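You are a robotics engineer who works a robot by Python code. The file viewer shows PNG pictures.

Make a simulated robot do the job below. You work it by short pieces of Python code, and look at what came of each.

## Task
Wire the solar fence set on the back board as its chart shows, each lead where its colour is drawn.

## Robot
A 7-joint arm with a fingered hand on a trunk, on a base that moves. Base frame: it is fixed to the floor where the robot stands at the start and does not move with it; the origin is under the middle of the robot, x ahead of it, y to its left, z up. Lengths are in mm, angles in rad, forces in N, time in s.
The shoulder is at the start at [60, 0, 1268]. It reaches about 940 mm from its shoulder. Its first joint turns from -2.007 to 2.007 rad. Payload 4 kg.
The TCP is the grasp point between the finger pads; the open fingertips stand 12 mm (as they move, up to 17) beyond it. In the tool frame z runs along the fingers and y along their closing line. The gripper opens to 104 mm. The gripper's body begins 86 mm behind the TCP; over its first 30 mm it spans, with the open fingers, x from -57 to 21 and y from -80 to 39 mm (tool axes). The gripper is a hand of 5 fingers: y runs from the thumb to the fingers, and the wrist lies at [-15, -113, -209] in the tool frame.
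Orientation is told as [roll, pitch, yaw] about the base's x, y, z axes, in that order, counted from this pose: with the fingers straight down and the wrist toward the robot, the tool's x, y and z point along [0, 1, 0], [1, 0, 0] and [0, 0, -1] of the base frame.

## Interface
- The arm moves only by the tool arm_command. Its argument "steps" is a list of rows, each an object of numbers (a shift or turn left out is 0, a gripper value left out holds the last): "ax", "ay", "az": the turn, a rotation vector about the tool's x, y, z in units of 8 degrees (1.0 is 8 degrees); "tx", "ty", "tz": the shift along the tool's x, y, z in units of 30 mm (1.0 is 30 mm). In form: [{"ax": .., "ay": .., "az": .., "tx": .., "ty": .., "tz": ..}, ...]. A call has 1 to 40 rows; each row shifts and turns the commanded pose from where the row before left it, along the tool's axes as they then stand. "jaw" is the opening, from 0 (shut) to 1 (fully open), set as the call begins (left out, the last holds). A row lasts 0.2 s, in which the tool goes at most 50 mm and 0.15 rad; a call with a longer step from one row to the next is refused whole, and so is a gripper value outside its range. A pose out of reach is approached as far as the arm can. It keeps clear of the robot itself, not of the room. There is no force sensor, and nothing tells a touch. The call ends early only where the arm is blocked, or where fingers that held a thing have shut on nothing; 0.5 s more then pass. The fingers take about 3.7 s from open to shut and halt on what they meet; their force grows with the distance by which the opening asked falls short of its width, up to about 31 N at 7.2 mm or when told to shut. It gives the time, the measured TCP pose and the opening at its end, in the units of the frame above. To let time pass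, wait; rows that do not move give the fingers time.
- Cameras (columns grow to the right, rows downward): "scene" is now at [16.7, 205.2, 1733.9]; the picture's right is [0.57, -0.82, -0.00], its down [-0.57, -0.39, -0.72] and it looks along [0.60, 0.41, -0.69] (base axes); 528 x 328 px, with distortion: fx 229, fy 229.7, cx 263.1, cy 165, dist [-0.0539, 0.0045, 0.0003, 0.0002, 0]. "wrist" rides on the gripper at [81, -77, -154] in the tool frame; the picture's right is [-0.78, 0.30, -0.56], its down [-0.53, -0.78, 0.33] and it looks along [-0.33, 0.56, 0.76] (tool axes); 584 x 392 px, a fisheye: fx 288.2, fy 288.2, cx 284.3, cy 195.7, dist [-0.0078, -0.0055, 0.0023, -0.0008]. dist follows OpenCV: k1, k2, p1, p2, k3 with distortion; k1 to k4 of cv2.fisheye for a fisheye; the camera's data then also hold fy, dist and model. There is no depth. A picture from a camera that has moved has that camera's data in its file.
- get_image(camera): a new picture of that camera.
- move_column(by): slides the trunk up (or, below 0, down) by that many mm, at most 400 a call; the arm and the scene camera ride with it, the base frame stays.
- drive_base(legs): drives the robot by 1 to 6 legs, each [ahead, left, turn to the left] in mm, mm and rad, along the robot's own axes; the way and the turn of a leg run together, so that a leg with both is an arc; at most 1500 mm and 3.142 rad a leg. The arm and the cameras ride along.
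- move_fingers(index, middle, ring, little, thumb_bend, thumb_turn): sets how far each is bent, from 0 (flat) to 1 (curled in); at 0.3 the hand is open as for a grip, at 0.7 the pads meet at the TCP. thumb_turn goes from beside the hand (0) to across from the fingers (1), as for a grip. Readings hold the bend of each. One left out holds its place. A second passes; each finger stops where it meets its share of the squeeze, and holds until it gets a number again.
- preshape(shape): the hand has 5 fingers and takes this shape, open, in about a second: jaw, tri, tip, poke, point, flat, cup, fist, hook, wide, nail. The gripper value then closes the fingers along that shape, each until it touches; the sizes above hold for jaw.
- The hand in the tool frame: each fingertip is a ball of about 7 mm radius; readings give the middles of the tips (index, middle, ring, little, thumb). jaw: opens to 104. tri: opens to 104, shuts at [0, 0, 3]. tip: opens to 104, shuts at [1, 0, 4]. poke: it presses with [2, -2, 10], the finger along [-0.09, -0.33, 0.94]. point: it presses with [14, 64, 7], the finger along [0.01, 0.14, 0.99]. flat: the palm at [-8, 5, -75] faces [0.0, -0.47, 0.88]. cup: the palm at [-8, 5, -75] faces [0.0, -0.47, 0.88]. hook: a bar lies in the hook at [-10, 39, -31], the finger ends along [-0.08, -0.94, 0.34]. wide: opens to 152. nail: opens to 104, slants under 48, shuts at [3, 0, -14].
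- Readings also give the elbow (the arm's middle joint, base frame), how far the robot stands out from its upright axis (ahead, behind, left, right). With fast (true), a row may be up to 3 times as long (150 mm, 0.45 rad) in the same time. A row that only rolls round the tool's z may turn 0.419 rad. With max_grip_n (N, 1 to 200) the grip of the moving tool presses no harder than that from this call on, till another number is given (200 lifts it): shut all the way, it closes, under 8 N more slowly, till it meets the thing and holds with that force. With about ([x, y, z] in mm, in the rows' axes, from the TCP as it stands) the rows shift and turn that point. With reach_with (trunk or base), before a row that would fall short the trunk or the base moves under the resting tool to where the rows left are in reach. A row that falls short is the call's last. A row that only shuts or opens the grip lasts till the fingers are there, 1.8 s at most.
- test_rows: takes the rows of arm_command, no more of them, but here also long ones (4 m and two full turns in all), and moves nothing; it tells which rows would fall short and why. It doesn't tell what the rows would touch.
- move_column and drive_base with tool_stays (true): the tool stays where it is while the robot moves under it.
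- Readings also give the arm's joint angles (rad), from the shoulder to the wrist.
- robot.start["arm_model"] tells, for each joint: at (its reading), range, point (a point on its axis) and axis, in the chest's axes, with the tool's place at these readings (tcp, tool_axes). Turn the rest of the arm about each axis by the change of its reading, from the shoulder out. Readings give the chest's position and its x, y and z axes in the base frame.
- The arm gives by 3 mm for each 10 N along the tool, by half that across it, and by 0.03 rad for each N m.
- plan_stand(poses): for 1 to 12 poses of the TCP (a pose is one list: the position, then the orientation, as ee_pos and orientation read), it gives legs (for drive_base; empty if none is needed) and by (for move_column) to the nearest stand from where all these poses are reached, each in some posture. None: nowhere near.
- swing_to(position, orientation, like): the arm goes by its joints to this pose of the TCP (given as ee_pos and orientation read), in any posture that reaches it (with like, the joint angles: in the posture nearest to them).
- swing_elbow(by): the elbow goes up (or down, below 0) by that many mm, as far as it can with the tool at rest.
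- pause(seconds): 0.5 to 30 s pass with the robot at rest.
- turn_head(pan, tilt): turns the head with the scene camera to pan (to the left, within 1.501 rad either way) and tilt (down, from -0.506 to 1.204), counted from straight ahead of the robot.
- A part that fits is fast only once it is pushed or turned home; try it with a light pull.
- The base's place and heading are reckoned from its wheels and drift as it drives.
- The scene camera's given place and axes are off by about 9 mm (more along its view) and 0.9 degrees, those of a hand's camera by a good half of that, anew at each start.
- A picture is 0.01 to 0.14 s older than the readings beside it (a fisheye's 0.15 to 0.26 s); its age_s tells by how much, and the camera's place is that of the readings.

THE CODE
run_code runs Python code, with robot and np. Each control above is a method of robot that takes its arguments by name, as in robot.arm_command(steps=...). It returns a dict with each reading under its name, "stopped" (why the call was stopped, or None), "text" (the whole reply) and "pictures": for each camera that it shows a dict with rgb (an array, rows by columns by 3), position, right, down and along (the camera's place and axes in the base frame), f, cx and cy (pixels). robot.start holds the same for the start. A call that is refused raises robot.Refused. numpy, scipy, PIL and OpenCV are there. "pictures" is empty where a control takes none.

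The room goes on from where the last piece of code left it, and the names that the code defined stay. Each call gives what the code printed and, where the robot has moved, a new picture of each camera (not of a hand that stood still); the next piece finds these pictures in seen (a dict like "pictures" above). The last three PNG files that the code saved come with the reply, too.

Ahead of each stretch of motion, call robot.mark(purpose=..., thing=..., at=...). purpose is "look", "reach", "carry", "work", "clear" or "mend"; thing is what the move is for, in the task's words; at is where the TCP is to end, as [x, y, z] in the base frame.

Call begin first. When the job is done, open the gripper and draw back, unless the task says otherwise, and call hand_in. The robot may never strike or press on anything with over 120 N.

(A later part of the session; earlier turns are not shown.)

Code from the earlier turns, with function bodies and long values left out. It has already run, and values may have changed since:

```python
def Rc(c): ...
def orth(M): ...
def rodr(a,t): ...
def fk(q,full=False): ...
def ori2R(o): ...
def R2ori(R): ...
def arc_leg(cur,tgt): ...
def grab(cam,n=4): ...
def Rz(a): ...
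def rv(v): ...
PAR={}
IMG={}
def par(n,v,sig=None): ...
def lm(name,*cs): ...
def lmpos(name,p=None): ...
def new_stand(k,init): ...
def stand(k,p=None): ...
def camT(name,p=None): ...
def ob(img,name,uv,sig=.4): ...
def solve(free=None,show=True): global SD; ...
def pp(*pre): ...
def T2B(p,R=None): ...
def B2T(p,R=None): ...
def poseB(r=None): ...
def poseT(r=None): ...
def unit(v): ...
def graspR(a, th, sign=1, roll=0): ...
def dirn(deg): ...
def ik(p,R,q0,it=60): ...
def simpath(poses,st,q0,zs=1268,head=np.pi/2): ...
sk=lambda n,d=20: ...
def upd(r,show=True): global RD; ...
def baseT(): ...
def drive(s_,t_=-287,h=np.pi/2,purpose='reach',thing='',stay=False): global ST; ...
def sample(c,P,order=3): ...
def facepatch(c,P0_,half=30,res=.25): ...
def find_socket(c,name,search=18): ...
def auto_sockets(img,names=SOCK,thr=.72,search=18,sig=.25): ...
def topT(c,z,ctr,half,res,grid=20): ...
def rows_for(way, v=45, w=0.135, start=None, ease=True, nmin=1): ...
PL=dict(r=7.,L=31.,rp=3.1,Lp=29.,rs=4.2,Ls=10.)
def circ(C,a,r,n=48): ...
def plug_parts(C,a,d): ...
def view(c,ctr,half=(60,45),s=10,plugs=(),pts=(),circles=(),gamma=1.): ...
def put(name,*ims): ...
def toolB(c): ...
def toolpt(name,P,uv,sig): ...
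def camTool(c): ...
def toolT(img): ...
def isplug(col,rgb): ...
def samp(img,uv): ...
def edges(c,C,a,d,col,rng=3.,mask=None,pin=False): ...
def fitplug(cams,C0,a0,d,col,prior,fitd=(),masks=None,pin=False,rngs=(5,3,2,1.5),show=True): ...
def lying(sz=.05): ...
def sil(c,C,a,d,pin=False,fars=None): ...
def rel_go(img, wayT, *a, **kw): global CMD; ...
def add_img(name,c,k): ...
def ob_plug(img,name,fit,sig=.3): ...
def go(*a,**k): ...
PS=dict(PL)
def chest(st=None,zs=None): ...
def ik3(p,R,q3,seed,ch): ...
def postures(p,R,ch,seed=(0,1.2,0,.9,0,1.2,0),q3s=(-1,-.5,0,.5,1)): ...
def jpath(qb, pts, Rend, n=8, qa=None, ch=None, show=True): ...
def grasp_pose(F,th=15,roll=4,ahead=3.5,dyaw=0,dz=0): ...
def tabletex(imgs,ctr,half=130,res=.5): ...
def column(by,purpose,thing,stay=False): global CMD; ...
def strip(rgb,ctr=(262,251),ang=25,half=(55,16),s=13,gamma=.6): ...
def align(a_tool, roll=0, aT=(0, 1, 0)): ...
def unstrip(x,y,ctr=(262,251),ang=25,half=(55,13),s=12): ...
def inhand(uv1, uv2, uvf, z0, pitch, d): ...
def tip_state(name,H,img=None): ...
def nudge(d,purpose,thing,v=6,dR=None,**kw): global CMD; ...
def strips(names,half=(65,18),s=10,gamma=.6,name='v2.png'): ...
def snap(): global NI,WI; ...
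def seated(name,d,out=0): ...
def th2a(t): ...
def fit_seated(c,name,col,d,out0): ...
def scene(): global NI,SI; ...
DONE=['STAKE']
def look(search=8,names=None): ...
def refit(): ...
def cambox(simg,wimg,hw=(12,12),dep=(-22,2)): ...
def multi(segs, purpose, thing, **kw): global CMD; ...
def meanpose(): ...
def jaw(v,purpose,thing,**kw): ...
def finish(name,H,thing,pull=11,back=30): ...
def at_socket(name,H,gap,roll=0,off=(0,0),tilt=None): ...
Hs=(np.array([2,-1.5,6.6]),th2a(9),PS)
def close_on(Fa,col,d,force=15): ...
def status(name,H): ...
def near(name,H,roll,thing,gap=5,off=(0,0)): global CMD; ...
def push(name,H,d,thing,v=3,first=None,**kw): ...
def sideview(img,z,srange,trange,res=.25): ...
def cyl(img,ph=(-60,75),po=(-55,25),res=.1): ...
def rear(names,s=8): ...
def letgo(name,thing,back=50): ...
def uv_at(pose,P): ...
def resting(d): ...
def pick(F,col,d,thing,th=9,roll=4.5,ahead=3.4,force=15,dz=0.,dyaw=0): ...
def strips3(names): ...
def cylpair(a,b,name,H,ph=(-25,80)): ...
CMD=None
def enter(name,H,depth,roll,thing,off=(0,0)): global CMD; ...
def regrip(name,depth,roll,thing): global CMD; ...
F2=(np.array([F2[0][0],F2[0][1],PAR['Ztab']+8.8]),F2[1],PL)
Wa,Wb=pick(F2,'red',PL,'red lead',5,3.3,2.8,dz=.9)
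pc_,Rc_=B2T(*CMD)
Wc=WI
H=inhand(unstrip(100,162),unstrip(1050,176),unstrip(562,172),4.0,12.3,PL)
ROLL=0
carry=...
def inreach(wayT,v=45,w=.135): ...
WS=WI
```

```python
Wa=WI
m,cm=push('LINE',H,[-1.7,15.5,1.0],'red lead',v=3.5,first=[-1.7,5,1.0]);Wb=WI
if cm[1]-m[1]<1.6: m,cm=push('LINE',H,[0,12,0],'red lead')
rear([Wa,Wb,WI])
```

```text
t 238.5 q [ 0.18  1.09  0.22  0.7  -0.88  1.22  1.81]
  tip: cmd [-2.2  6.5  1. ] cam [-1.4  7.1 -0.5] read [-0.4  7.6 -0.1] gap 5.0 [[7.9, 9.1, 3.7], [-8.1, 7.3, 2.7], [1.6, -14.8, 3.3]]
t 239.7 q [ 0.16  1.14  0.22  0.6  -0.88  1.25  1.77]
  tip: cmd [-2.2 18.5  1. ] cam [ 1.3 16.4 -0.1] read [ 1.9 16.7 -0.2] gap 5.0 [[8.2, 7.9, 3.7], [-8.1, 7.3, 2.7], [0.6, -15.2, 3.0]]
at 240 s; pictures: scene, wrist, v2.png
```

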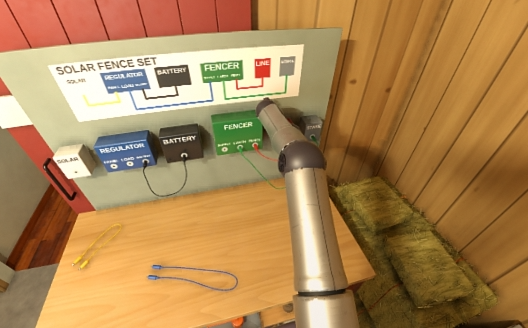

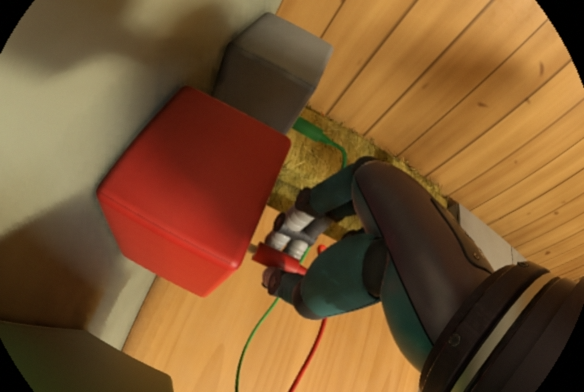

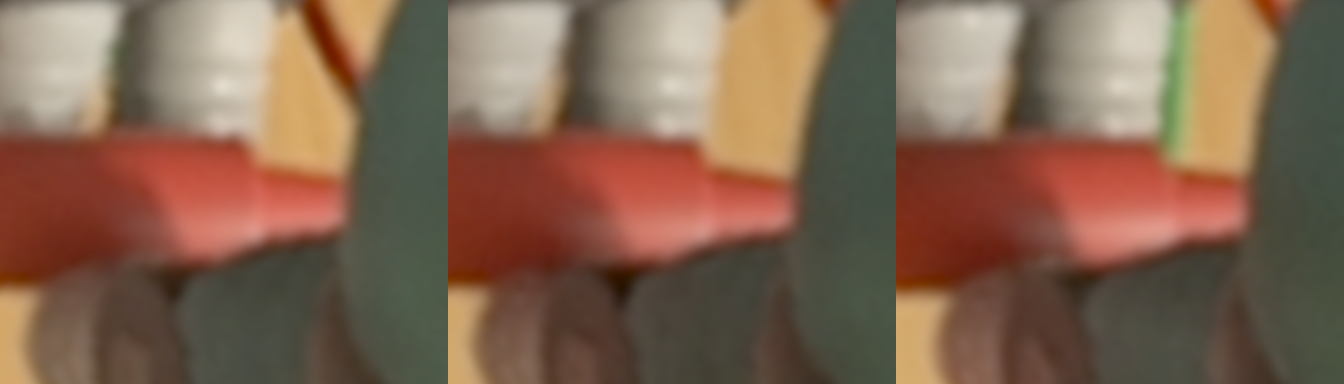

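```python
Wa=WI
m,cm=push('LINE',H,[-2,7,0],'red lead',first=[-1.6,1,0],jaw=0,max_grip_n=20)
rear([Wa,WI])
```

```text
t 240.9 q [ 0.15  1.18  0.22  0.53 -0.87  1.28  1.75]
  tip: cmd [-4.2 25.5  1. ] cam [ 1.6 21.4 -0.7] read [ 1.4 21.6 -1.7] gap 4.4 [[9.5, 7.9, 4.6], [-12.5, 6.7, 3.5], [-1.9, -14.6, 2.7]]
at 241 s; pictures: scene, wrist, v2.png
```

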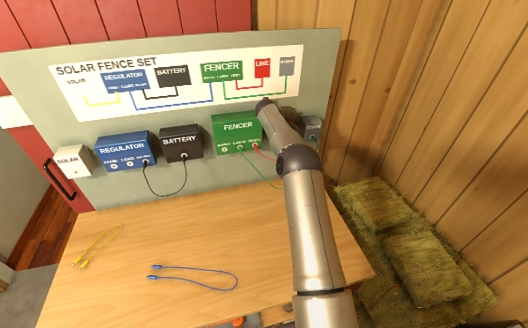

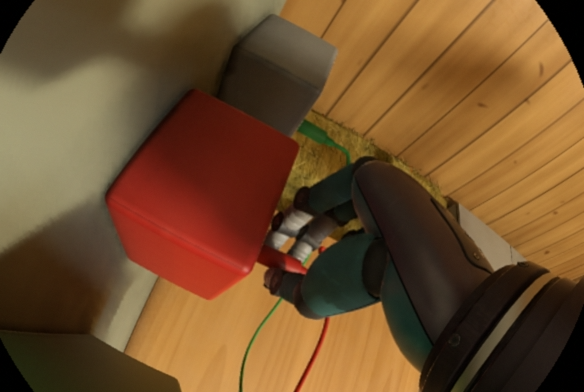

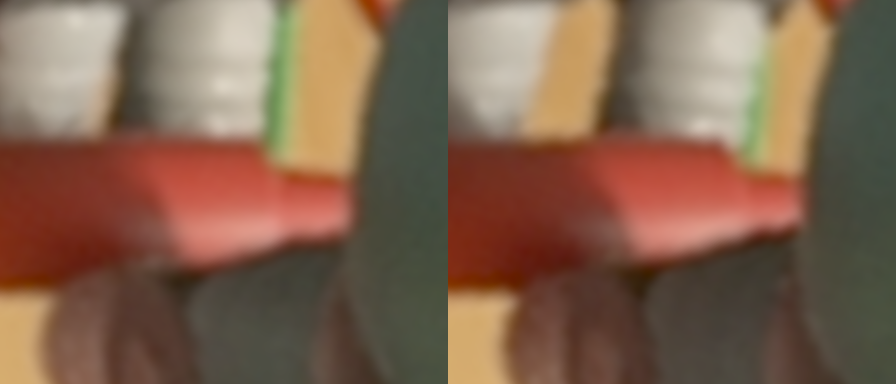

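```python
Wa=WI
m,cm=push('LINE',H,[.3,7,.3],'red lead');Wb=WI
if cm[1]-m[1]<5: m,cm=push('LINE',H,[0,6.5,0],'red lead')
rear([Wa,Wb,WI])
```

```text
t 241.9 q [ 0.14  1.23  0.22  0.44 -0.87  1.31  1.72]
  tip: cmd [-3.9 32.5  1.3] cam [ 0.4 30.  -2. ] read [ 1.7 28.1 -1.3] gap 5.0 [[9.5, 7.9, 4.6], [-12.5, 6.7, 3.5], [-1.9, -14.6, 2.7]]
t 243.3 q [ 0.13  1.28  0.22  0.35 -0.86  1.34  1.68]
  tip: cmd [-3.9 39.   1.3] cam [ 0.8 31.9 -2.1] read [ 2.3 34.  -2.9] gap 3.5 [[8.3, 7.9, 2.3], [-5.9, 7.2, 3.9], [-4.0, -14.2, 2.2]]
at 243 s; pictures: scene, wrist, v2.png
```

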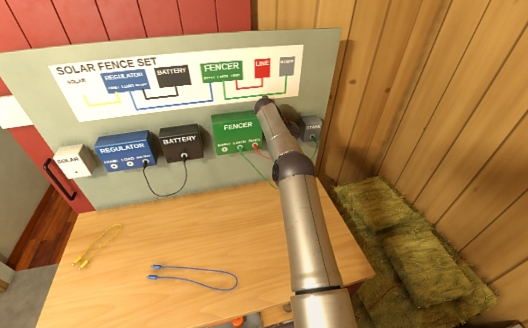

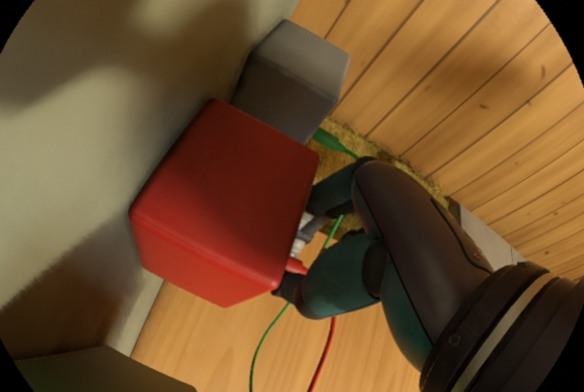

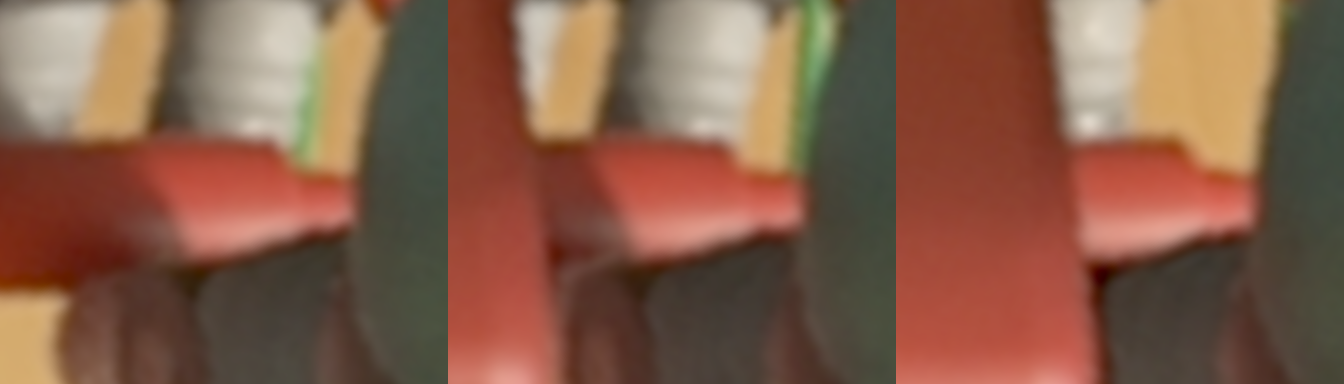

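```python
m2,cm2=push('LINE',H,[2.2,-(cm[1]-m[1])-5,0],'red lead',v=4)
letgo('LINE','red lead',48)
```

```text
t 244.4 q [ 0.15  1.2   0.21  0.49 -0.87  1.28  1.74]
  tip: cmd [-1.7 27.9  1.3] cam [-0.  30.4 -0.8] read [ 0.5 32.1 -0.7] gap 3.2 [[8.4, 9.0, 4.3], [-4.8, 7.9, 4.4], [-1.4, -13.5, 3.0]]
 jaw 26.3 [[9.4, 19.6, 4.6], [-8.1, 20.4, 4.8], [-0.2, -19.4, 3.0]] None
t 247.4 q [ 0.2   0.98  0.22  0.88 -0.9   1.18  1.86]
at 247 s; pictures: scene, wrist, v.png
```

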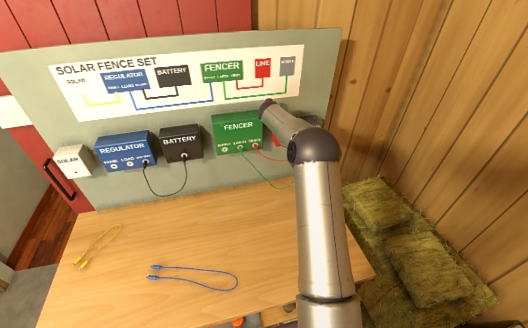

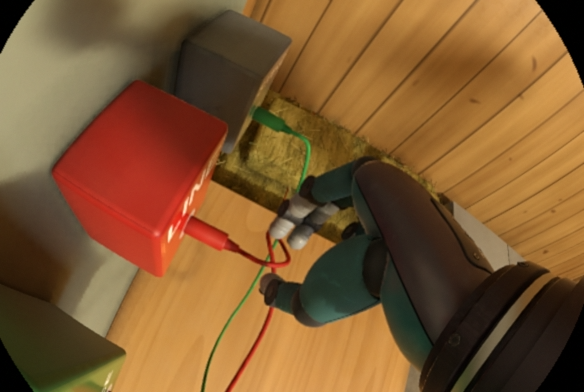

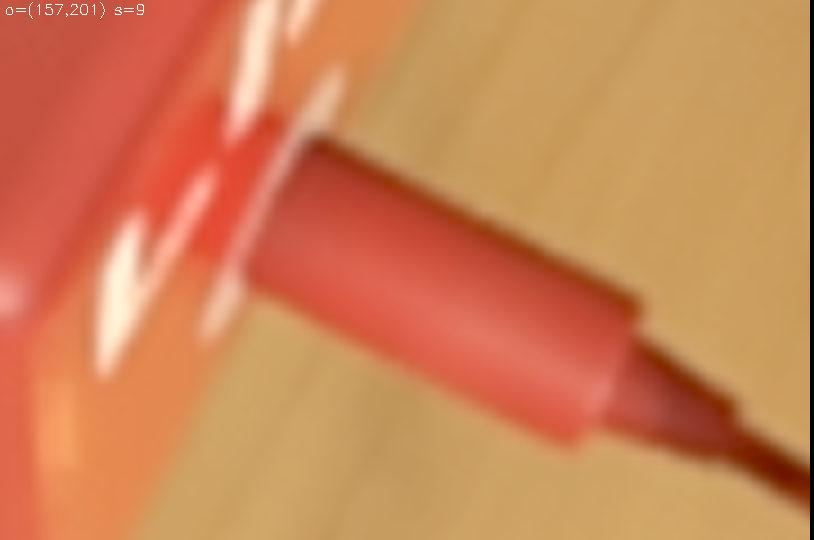

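```python
DONE.append('LINE')
p,R=B2T(*CMD)
go([(p+[-8,-40,10],R),(np.array([850,310,1150]),graspR(dirn(130),10,1,0))],'clear','red lead')
drive(575,-281,thing='blue lead');CMD=None
cS=scene();c=look(search=12);print(baseT())
F=(lmpos('b1'),dirn(163),PS);TH,RL=9,4
pg,Rg=grasp_pose(F,TH,RL);pre=pg+[0,0,45]
carry=[(pg+[0,5,50],Rg),(np.array([560,330,1080]),graspR(dirn(120),9,1,0)),at_socket('SUPPLY',Hs,75,0)]
inreach([(pre,Rg),(pg,Rg)]+carry+[at_socket('SUPPLY',Hs,-19,0)],70,.2)
go([(pre,Rg)],'reach','blue lead',jaw=.22)
c=snap()
F=fitplug([c],F[0],F[1],PS,'blue',lying())
put('v.png',view(c,(255,265),(55,45),7,[F],gamma=.7))
```

```text
t 249.6 stopped None T [ 851.6  310.7 1148.1] gap 25.8 q [ 0.18  0.5   0.29  1.83 -1.16  0.59  1.9 ] bend [0.61, 0.61, 0.95, 0.96, 0.6, 1.0]
  !! ["joints allow a turn about the tool's z of: [2.443, -6.283]"]
  rows 8 err [ 1.6  0.7 -1.9] [ 0.06  0.05 -0.02] tips [9.4, 19.6, 4.6] [-0.2, -19.4, 3.0]
t 251.8 stopped None T [ 605.9  309.4 1149.4] gap 25.8 q [ 0.18  0.5   0.29  1.83 -1.16  0.59  1.89] bend [0.61, 0.61, 0.95, 0.96, 0.6, 1.0]
base [ 574.509 -282.259    1.571]
S116 ['SOLAR 0.86 (1.1,-1.1)', 'PANEL 0.93 (1.5,-1.5)', 'LOAD 0.93 (1.7,-0.8)']
W117 ['SUPPLY 0.96 (0.4,-1.2)']
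[ 574.151 -280.059    1.572]
t 254.7 stopped None T [400.1 232.5 915.6] gap 20.8 q [-0.03  1.13  0.5   1.94 -2.37  0.88  2.77] bend [0.61, 0.61, 0.95, 0.96, 0.62, 1.0]
  !! ["joints allow a turn about the tool's z of: [3.142, -0.349]"]
  rows 9 err [ 0.3 -2.5 -0.8] [ 0.03  0.05 -0.01] tips [9.4, 19.6, 4.6] [0.3, -19.2, 3.6]
fit [397.09 236.28 866.95] [-0.953  0.303 -0.001] yaw 162.4 {} n [30] rms px 0.32 prior [-0.  -0.2]
at 255 s; pictures: scene, wrist, v.png
```

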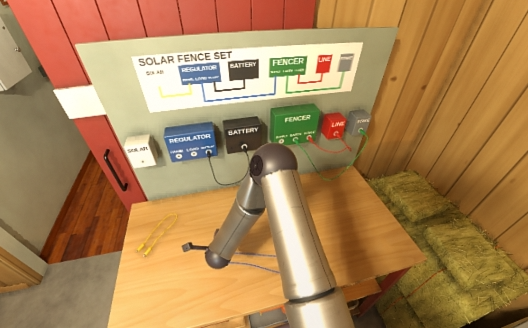

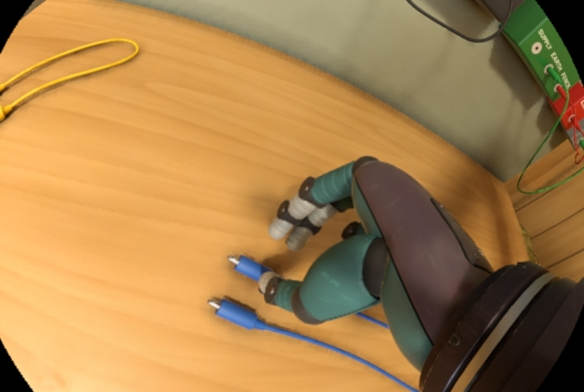

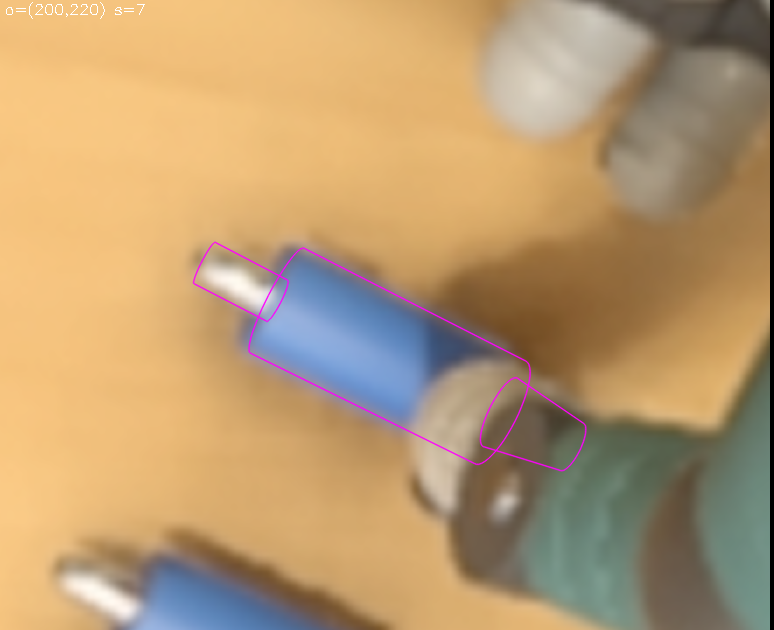

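```python
Wa,Wb=pick((F[0]+F[1]*.6,F[1]),'blue',PS,'blue lead',8.5,4,2.7,dz=0.)
pc_,Rc_=B2T(*CMD)
go([(pc_+[0,0,14],Rc_),(pc_+[8,8,55],Rz(-.12)@Rc_)],'carry','blue lead',v=14)
snap();Wc=WI
strips3([Wa,Wb,WI])
```

```text
t 256.0 stopped None T [401.1 237.3 873.9] gap 21.3 q [-0.02  1.26  0.49  1.86 -2.44  0.92  2.78] bend [0.61, 0.61, 0.95, 0.96, 0.62, 1.0]
  !! ["joints allow a turn about the tool's z of: [2.967, -0.349]"]
  rows 4 err [2.1 1.7 2.5] [0.02 0.39 0.01] tips [9.4, 19.6, 4.6] [0.3, -19.2, 3.6]
fit [398.4  236.72 866.95] [-0.958  0.288 -0.002] yaw 163.3 {} n [38] rms px 0.52 prior [-0.  -0.1]
 open: [400.1 236.4 874.6] [ 0.517 -0.707  7.767] [ 0.988 -0.014  0.155]
 gap 5.8 [[9.3, 9.5, 3.5], [-9.0, 10.6, 3.4]] [-0.3, -13.8, 3.4]
 shut: [399.5 236.4 874.3] [400.9 236.9 873.1]
t 259.5 stopped None T [408.5 244.7 927.8] gap 5.3 q [-0.01  1.12  0.54  1.91 -2.22  0.93  2.72] bend [0.68, 0.68, 1.0, 1.0, 0.66, 1.0]
  !! ["joints allow a turn about the tool's z of: [2.967, -0.524]"]
  rows 6 err [1.4 1.1 1.4] [-0.08  0.08 -0.01] tips [9.3, 9.5, 3.5] [-0.8, -12.9, 2.8]
at 260 s; pictures: scene, wrist, v2.png
```

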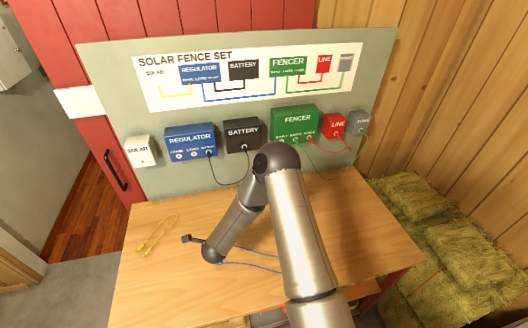

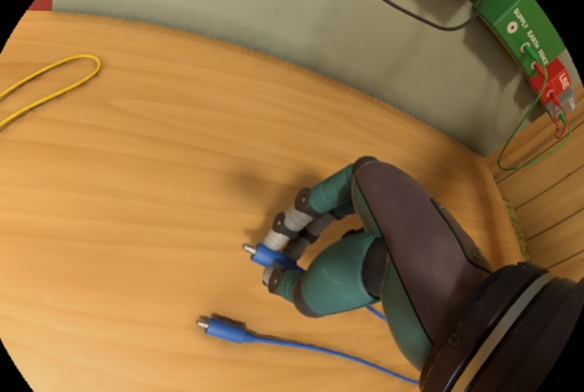

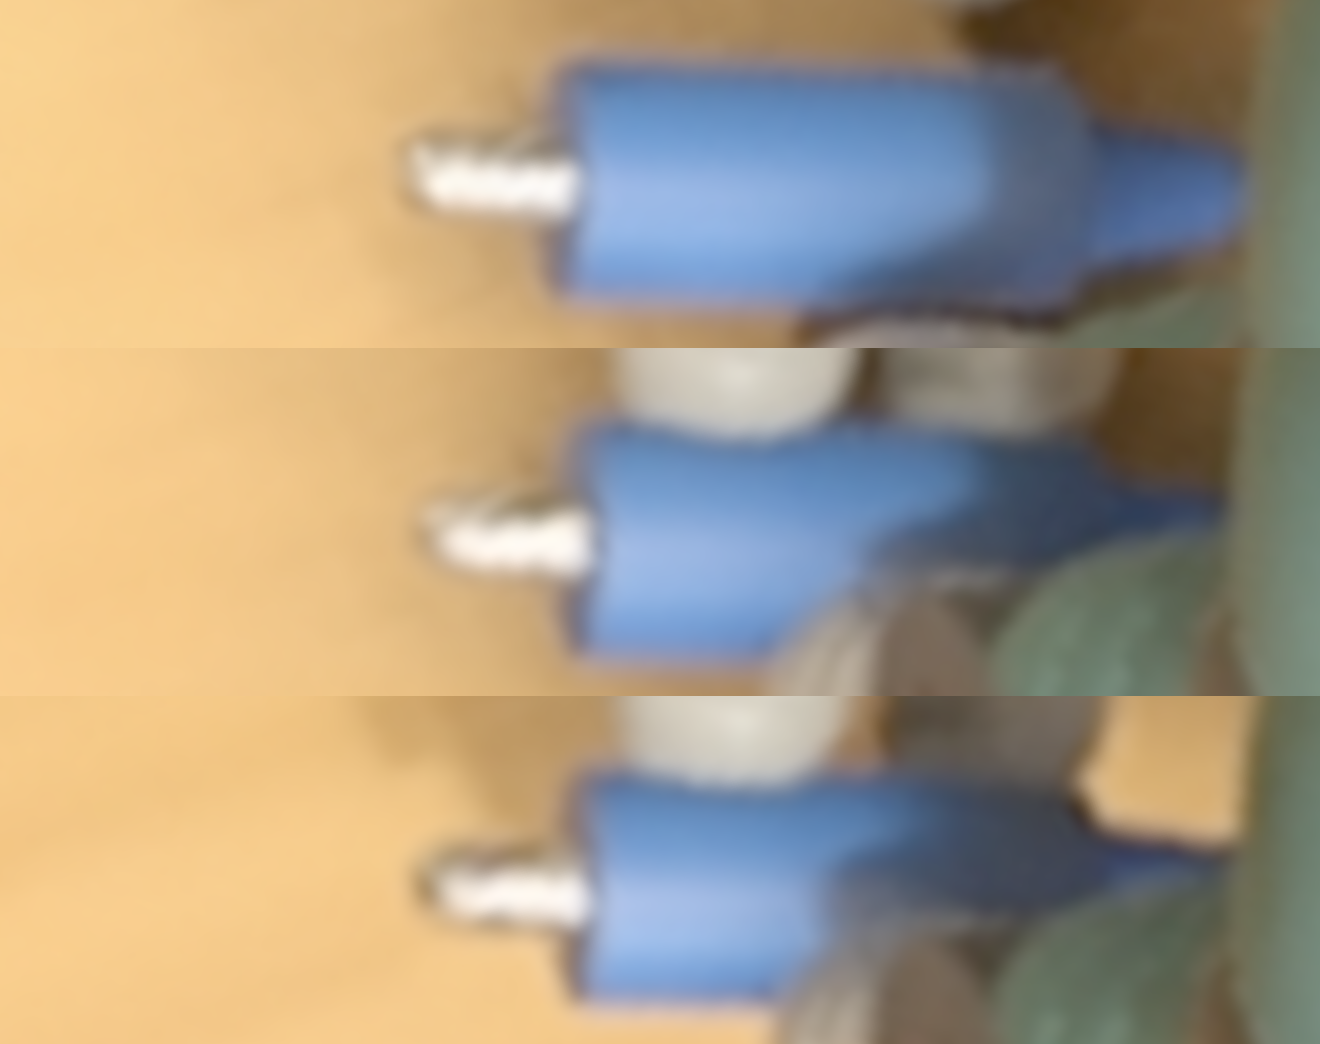

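```python
H=inhand(unstrip(470,188),unstrip(1050,205),unstrip(578,193),7.1,8.8,PS)
ROLL=1
carry=[(np.array([560,330,1070]),graspR(dirn(120),9,1,0)),at_socket('SUPPLY',H,75,ROLL)]
inreach(carry+[at_socket('SUPPLY',H,-19,ROLL)],28,.11)
go(carry,'carry','blue lead',v=28,w=.11)
c=look();tip_state('SUPPLY',H);WS=WI
strips3([Wc,WI])
```

```text
in hand [ 1.81 -1.83  7.38] [ 0.988 -0.     0.153] tip [26.02 -1.83 11.13]
t 263.8 stopped None T [ 738.1  428.3 1164.8] gap 5.3 q [ 0.37  0.95  0.58  1.06 -1.18  1.26  2.01] bend [0.68, 0.68, 1.0, 1.0, 0.66, 1.0]
  !! ["joints allow a turn about the tool's z of: [0.873, -3.142]"]
  rows 18 err [ 3.6  1.7 -1. ] [ 0.03 -0.08  0.08] tips [9.3, 9.5, 3.5] [-0.8, -12.9, 2.8]
W122 ['SUPPLY 0.95 (2.2,-0.5)']
tip-socket [  2.02 -73.8    0.09] axis [-0.001  0.999  0.035]
at 264 s; pictures: scene, wrist, v2.png
```

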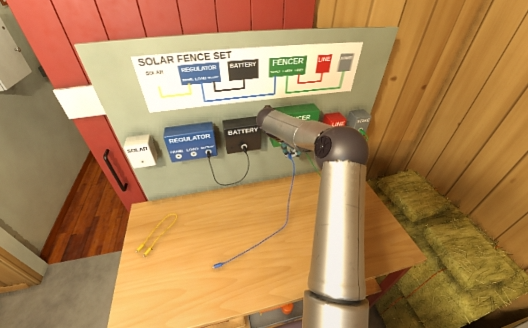

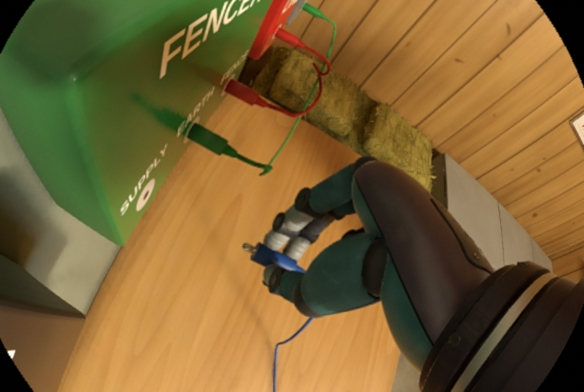

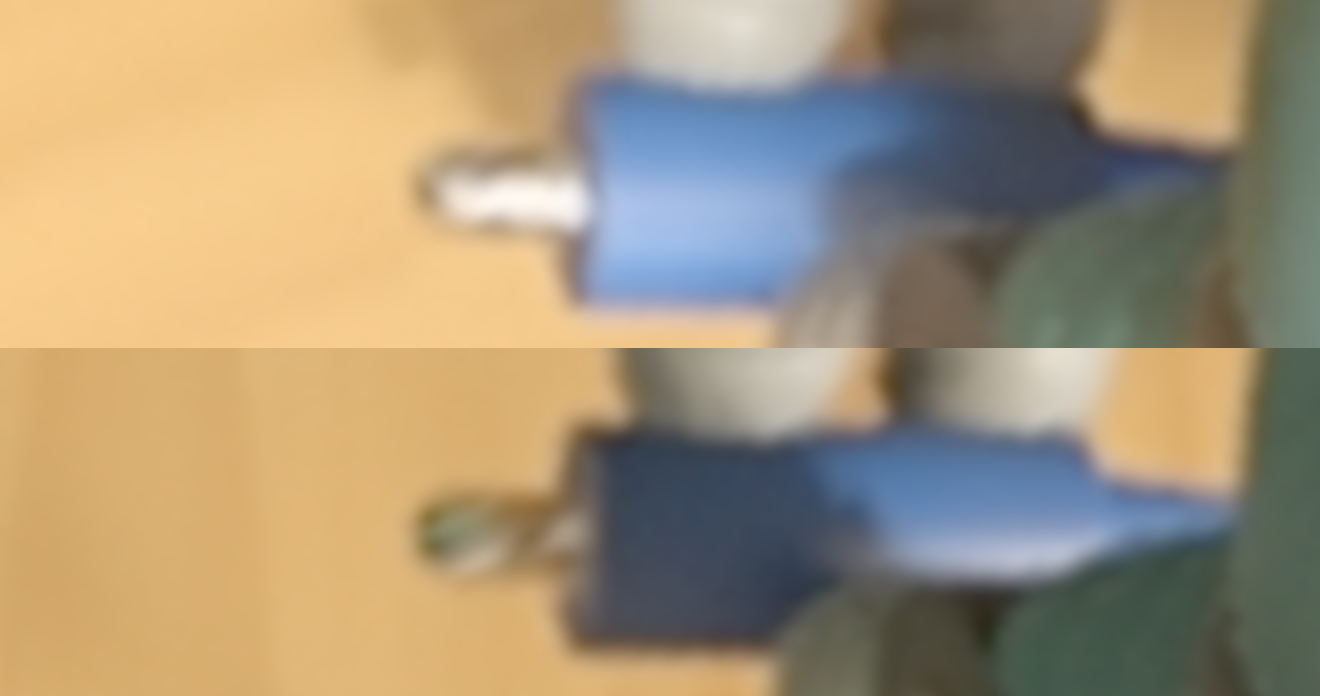

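```python
H=inhand(unstrip(470,187),unstrip(1050,204),unstrip(578,190),6.9,8.8,PS)
m,cm=near('SUPPLY',H,ROLL,'blue lead',off=(-.8,.3))
cylpair(WS,WI,'SUPPLY',H)
```

```text
in hand [ 1.88 -1.84  7.19] [ 0.988 -0.     0.153] tip [26.1  -1.85 10.94]
t 266.2 q [ 0.23  1.18  0.55  0.58 -1.16  1.37  1.81]
  tip: cmd [-0.8 -5.   0.3] cam [-1.8 -5.5  1. ] read [-2.1 -4.8  0.9] gap 5.3 [[9.3, 9.5, 3.5], [-9.0, 10.6, 3.4], [-0.8, -12.9, 2.8]]
W122 x 455.3; W122 x 461.2; cam [ 664.8  480.7 1340.5]
W123 x 464.3; W123 x 460.5; cam [ 661.3  549.  1341.3]
at 266 s; pictures: scene, wrist, v.png
```

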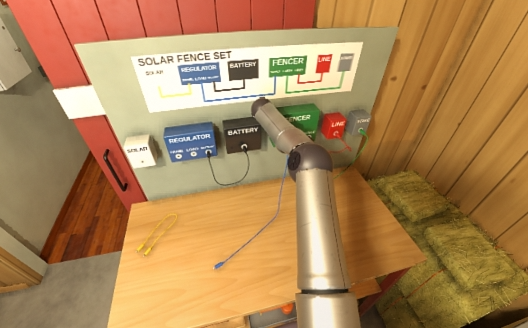

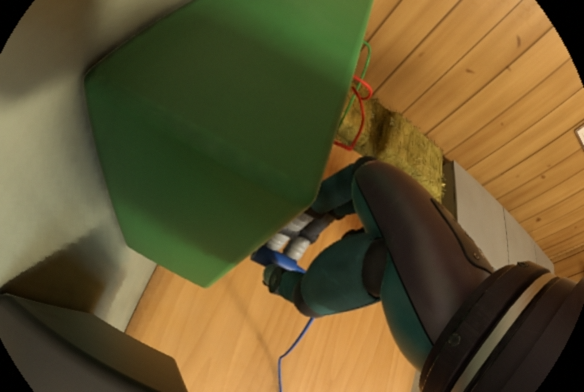

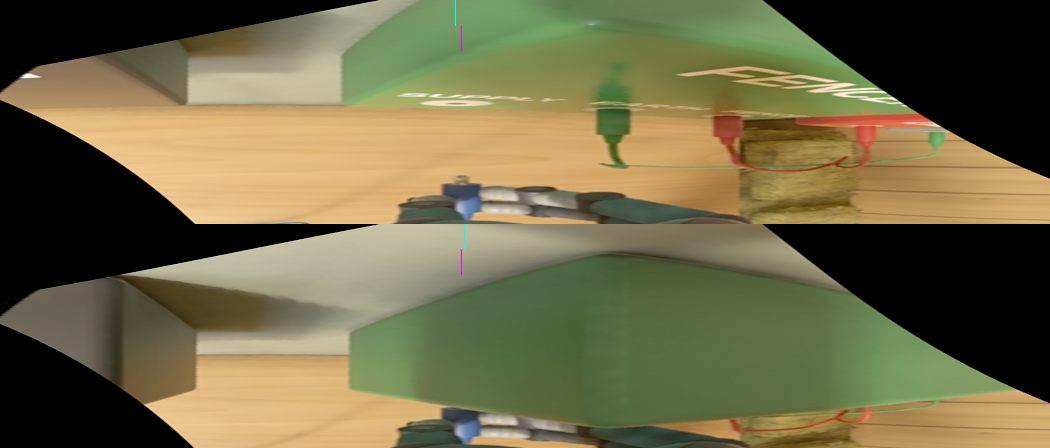

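```python
Wa=WI
m,cm=push('SUPPLY',H,[.9,9,-.4],'blue lead',first=[.9,2.5,-.4]);Wb=WI
rear([Wa,Wb])
if m[1]>2.8:
    m,cm=push('SUPPLY',H,[-.9,11.5,-.3],'blue lead',v=2.5,jaw=0,max_grip_n=20)
    rear([Wa,Wb,WI])
```

```text
t 267.5 q [ 0.2   1.22  0.54  0.48 -1.16  1.39  1.76]
  tip: cmd [ 0.1  4.  -0.1] cam [0.2 1.9 0.1] read [-0.   3.7  0.1] gap 5.2 [[9.3, 9.5, 3.5], [-9.0, 10.6, 3.4], [-1.1, -12.4, 2.6]]
at 267 s; pictures: scene, wrist, v2.png
```

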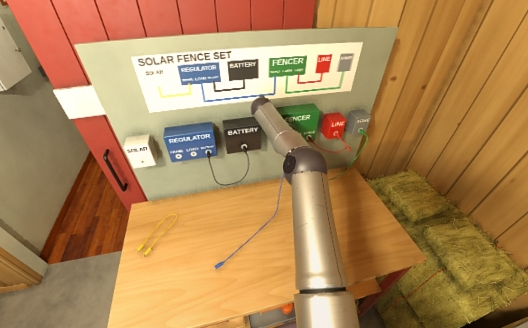

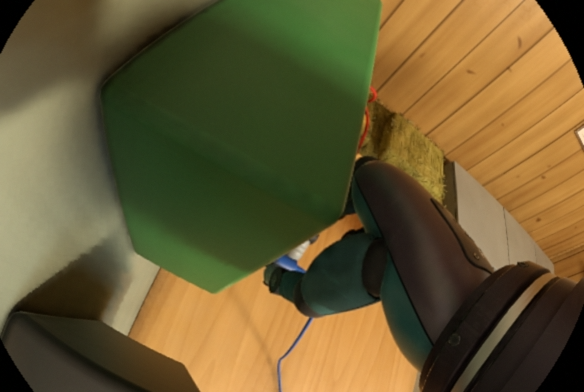

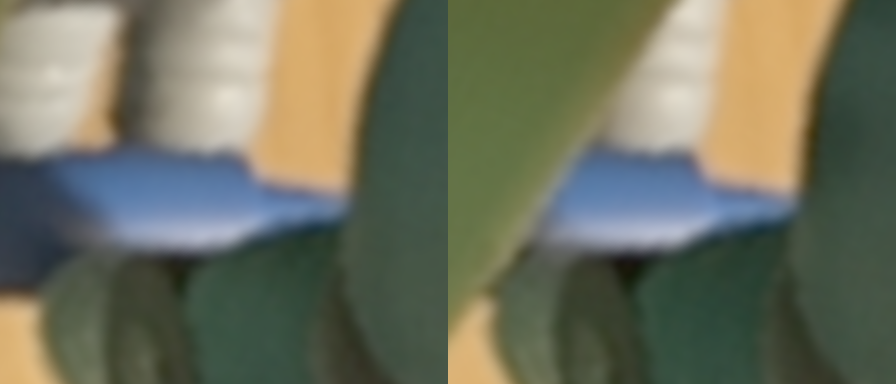

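```python
m,cm=push('SUPPLY',H,[-.9,11.5,-.3],'blue lead',v=2.5,jaw=0,max_grip_n=20)
```

```text
t 268.9 q [ 0.16  1.29  0.54  0.33 -1.16  1.43  1.69]
  tip: cmd [-0.8 15.5 -0.4] cam [ 1.5  8.9 -0.5] read [ 2.   7.8 -0.3] gap 4.7 [[9.1, 7.7, 4.5], [-9.0, 10.6, 3.4], [-2.8, -12.3, 3.4]]
at 269 s; pictures: scene, wrist
```

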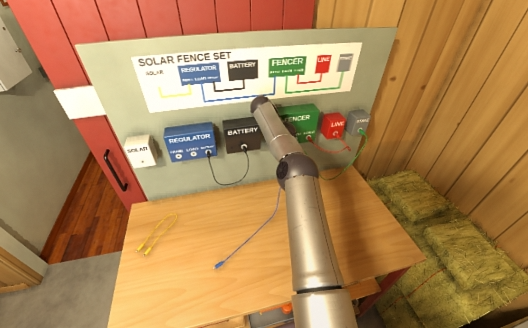

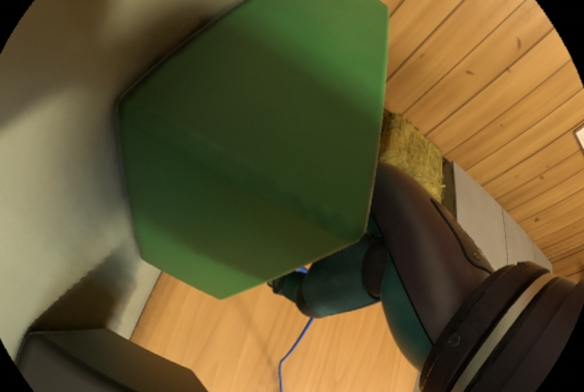

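```python
import inspect
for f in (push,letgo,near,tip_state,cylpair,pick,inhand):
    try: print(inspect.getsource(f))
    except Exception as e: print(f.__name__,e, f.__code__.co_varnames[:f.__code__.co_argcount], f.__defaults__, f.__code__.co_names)
print(WS,WI,H)
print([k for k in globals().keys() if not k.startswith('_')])
```

```text
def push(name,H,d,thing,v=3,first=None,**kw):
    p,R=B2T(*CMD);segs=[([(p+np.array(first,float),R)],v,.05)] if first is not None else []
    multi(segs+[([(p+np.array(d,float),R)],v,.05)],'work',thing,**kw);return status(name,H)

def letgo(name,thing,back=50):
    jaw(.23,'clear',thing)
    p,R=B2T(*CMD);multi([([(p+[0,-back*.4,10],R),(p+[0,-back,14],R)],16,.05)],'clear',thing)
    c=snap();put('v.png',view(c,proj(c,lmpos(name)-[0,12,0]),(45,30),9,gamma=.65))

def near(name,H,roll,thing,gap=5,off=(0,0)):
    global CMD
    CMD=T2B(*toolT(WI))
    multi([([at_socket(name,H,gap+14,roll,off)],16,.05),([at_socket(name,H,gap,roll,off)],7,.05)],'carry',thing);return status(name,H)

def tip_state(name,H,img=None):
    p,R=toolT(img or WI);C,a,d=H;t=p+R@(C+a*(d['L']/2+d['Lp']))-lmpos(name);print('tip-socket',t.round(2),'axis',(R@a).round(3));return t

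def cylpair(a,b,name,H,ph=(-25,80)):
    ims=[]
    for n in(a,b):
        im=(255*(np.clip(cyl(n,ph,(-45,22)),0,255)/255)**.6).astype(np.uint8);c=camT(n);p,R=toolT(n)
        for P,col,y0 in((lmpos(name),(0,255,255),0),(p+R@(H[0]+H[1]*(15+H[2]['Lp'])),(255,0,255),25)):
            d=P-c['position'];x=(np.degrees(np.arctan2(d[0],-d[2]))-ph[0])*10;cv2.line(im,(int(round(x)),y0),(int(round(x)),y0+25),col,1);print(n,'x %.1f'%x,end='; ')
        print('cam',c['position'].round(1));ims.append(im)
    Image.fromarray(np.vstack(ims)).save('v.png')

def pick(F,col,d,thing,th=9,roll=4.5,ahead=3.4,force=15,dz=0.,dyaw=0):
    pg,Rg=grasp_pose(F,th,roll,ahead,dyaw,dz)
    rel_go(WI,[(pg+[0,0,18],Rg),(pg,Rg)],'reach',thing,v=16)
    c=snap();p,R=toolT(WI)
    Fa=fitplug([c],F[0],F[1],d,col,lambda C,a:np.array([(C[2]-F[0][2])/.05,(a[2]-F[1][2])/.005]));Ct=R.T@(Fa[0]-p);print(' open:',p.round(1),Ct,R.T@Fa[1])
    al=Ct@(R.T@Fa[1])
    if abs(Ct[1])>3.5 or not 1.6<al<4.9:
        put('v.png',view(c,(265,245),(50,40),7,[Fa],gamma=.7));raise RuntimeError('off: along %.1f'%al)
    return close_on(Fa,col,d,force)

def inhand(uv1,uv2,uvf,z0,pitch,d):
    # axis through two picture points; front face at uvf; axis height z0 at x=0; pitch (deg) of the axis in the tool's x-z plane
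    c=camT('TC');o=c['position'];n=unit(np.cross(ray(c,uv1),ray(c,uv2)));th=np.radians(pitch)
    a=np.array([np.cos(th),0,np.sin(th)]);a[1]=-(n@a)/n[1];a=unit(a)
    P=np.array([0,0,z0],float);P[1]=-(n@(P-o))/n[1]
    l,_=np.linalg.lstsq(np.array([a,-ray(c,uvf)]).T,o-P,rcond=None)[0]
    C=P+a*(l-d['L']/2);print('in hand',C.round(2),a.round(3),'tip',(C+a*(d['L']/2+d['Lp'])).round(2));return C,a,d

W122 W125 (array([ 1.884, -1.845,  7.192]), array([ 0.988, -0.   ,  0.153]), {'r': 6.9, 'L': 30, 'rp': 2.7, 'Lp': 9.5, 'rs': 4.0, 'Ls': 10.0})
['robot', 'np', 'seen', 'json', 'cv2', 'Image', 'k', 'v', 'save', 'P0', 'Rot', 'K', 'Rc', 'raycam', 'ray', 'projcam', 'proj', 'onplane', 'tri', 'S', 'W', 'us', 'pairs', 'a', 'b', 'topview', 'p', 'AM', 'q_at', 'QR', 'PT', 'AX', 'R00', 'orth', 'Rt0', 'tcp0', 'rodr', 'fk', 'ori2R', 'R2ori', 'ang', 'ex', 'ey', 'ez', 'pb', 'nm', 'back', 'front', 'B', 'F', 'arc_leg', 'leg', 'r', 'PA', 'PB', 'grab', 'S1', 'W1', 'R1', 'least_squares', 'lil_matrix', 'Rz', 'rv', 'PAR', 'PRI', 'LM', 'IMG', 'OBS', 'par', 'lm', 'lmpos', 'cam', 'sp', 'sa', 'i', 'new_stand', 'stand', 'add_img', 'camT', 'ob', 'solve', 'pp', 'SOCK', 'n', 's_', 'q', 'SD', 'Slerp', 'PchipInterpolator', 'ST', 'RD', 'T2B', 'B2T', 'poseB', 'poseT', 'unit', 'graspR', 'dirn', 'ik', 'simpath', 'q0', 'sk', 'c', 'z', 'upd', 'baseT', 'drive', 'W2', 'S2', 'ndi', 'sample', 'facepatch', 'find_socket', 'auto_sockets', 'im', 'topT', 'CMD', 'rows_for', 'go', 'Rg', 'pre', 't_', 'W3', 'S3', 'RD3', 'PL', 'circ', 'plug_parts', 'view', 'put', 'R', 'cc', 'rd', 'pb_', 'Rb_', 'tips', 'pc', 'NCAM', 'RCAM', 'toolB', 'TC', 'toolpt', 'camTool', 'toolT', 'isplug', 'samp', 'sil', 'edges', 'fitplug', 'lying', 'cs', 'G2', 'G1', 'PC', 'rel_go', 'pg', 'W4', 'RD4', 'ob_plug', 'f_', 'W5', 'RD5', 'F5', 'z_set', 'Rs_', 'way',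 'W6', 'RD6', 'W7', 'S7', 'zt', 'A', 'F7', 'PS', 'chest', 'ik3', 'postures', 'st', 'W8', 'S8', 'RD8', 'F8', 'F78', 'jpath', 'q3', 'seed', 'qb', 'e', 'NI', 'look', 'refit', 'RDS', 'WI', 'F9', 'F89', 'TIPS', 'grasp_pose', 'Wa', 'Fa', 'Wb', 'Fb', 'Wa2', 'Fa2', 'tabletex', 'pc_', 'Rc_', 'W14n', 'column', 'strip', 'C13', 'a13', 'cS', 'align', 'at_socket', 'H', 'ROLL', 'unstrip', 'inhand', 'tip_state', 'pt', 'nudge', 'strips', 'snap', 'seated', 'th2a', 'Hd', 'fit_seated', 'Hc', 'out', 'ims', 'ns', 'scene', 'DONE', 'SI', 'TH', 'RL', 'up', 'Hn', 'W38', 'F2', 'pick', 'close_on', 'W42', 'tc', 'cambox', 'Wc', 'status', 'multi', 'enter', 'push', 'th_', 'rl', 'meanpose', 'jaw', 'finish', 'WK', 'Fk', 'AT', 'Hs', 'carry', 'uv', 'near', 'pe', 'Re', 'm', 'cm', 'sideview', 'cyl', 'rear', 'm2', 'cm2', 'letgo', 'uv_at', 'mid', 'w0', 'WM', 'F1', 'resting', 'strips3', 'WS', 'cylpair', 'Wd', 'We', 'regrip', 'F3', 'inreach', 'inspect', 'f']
at 269 s; pictures: none, as the robot has not moved
```

```python
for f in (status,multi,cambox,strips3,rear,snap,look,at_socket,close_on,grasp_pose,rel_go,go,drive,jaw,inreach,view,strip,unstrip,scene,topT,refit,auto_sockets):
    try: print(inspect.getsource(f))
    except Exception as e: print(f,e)
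print(IMG['W125'].keys())
strips3(['W123','W124','W125'])
```

```text
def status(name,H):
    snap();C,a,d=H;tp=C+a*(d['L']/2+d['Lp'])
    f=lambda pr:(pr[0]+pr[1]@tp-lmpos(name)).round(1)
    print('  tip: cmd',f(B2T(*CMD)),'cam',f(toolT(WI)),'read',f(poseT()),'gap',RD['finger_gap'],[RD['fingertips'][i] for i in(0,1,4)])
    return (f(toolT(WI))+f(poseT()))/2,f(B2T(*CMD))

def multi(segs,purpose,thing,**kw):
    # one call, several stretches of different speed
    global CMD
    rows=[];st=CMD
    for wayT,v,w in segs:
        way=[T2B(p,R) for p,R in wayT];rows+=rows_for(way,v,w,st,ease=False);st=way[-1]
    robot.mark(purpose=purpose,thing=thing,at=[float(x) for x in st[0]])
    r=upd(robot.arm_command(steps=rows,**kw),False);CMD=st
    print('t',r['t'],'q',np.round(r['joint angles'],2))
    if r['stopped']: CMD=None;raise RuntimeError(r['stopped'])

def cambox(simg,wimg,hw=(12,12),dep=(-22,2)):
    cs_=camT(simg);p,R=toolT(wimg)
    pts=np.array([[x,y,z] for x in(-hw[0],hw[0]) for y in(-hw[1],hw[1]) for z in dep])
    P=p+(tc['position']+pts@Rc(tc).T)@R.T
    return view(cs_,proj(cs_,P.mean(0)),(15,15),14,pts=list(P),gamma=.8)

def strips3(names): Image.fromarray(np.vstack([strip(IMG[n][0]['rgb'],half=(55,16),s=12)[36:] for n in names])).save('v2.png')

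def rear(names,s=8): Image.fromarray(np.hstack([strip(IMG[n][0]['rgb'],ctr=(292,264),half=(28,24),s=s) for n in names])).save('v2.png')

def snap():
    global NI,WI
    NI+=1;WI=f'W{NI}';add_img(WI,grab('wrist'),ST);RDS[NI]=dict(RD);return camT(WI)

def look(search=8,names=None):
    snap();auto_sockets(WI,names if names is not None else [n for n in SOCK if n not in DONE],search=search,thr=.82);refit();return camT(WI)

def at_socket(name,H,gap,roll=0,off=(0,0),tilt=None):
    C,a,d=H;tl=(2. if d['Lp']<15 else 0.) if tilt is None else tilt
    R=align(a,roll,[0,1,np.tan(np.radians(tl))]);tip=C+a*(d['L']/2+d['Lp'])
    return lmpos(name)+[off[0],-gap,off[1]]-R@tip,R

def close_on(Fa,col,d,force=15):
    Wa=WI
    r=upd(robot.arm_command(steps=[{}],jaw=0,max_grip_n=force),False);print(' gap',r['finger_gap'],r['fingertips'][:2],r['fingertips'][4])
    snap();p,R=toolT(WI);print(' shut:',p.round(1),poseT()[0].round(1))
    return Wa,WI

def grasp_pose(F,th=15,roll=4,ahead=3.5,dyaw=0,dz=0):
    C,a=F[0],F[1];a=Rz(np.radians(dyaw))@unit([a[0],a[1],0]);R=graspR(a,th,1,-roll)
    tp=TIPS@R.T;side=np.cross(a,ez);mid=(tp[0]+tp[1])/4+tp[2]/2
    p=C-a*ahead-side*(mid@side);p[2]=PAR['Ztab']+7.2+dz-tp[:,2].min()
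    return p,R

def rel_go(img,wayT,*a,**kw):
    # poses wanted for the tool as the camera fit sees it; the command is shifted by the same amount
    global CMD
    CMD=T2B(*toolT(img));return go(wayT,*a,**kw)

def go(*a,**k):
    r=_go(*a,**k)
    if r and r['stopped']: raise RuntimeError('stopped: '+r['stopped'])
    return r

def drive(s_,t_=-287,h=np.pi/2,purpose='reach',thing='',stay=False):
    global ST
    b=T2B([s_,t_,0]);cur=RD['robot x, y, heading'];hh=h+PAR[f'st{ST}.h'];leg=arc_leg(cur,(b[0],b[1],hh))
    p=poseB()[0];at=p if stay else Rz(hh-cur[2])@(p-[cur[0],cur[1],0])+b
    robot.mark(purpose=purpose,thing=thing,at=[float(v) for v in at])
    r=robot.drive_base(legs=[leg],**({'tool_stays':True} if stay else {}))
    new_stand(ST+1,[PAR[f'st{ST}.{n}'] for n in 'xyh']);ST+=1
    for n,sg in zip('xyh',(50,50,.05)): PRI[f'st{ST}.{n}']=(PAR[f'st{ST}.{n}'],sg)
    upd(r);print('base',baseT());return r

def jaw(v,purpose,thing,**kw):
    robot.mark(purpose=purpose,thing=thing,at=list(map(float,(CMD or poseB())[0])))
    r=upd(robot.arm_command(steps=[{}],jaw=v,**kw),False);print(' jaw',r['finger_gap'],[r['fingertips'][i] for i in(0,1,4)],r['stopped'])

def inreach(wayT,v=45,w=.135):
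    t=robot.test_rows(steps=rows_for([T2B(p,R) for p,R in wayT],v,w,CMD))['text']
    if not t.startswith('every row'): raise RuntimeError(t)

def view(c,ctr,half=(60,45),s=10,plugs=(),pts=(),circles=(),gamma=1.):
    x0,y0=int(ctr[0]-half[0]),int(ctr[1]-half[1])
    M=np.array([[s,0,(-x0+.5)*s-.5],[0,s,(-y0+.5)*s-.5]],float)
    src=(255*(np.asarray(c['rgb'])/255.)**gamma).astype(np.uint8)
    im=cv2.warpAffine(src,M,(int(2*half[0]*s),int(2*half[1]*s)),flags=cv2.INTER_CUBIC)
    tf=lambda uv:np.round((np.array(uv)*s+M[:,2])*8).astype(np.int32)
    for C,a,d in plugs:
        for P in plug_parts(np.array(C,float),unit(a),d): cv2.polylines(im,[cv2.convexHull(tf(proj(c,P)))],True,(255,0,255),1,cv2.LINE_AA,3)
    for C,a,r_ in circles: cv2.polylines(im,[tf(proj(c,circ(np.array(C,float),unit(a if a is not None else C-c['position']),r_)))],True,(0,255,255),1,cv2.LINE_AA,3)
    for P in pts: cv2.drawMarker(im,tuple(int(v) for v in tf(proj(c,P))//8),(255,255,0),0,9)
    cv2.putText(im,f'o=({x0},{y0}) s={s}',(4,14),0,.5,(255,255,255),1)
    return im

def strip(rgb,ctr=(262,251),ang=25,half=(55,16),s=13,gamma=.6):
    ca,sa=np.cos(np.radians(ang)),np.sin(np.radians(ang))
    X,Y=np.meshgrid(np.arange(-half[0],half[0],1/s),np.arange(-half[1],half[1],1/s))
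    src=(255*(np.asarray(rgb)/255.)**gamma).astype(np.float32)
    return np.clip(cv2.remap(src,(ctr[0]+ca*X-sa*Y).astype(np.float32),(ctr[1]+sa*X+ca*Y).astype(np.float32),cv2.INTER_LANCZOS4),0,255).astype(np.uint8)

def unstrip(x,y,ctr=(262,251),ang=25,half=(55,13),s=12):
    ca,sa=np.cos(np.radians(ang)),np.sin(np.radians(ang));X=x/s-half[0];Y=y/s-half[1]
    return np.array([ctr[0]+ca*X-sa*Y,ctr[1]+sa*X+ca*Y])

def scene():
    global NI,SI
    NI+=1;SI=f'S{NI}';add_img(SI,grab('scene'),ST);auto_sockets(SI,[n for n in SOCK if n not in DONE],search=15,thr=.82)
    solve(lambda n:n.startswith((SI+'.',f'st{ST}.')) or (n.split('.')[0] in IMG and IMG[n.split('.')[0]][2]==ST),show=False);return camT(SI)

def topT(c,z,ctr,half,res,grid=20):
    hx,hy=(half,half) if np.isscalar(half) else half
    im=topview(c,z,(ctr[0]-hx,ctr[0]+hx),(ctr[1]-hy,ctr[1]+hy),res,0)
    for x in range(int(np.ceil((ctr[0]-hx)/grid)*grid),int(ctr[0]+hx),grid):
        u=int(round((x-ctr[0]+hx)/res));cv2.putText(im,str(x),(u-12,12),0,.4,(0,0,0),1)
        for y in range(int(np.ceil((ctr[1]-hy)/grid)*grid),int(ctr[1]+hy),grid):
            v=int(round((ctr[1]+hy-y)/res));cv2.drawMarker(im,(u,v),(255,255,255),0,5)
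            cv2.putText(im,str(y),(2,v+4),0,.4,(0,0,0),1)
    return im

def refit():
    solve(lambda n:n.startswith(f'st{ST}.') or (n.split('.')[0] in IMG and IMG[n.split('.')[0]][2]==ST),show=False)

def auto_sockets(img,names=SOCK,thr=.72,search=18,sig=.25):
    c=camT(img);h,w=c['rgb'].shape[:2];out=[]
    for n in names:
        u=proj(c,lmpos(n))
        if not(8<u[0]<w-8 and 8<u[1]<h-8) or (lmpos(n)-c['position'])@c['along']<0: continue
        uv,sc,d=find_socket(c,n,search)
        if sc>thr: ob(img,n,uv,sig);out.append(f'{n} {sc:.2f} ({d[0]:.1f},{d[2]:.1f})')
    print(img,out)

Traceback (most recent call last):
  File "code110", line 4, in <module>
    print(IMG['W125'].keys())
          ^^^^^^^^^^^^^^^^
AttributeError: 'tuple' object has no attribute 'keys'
at 269 s; pictures: none, as the robot has not moved
```

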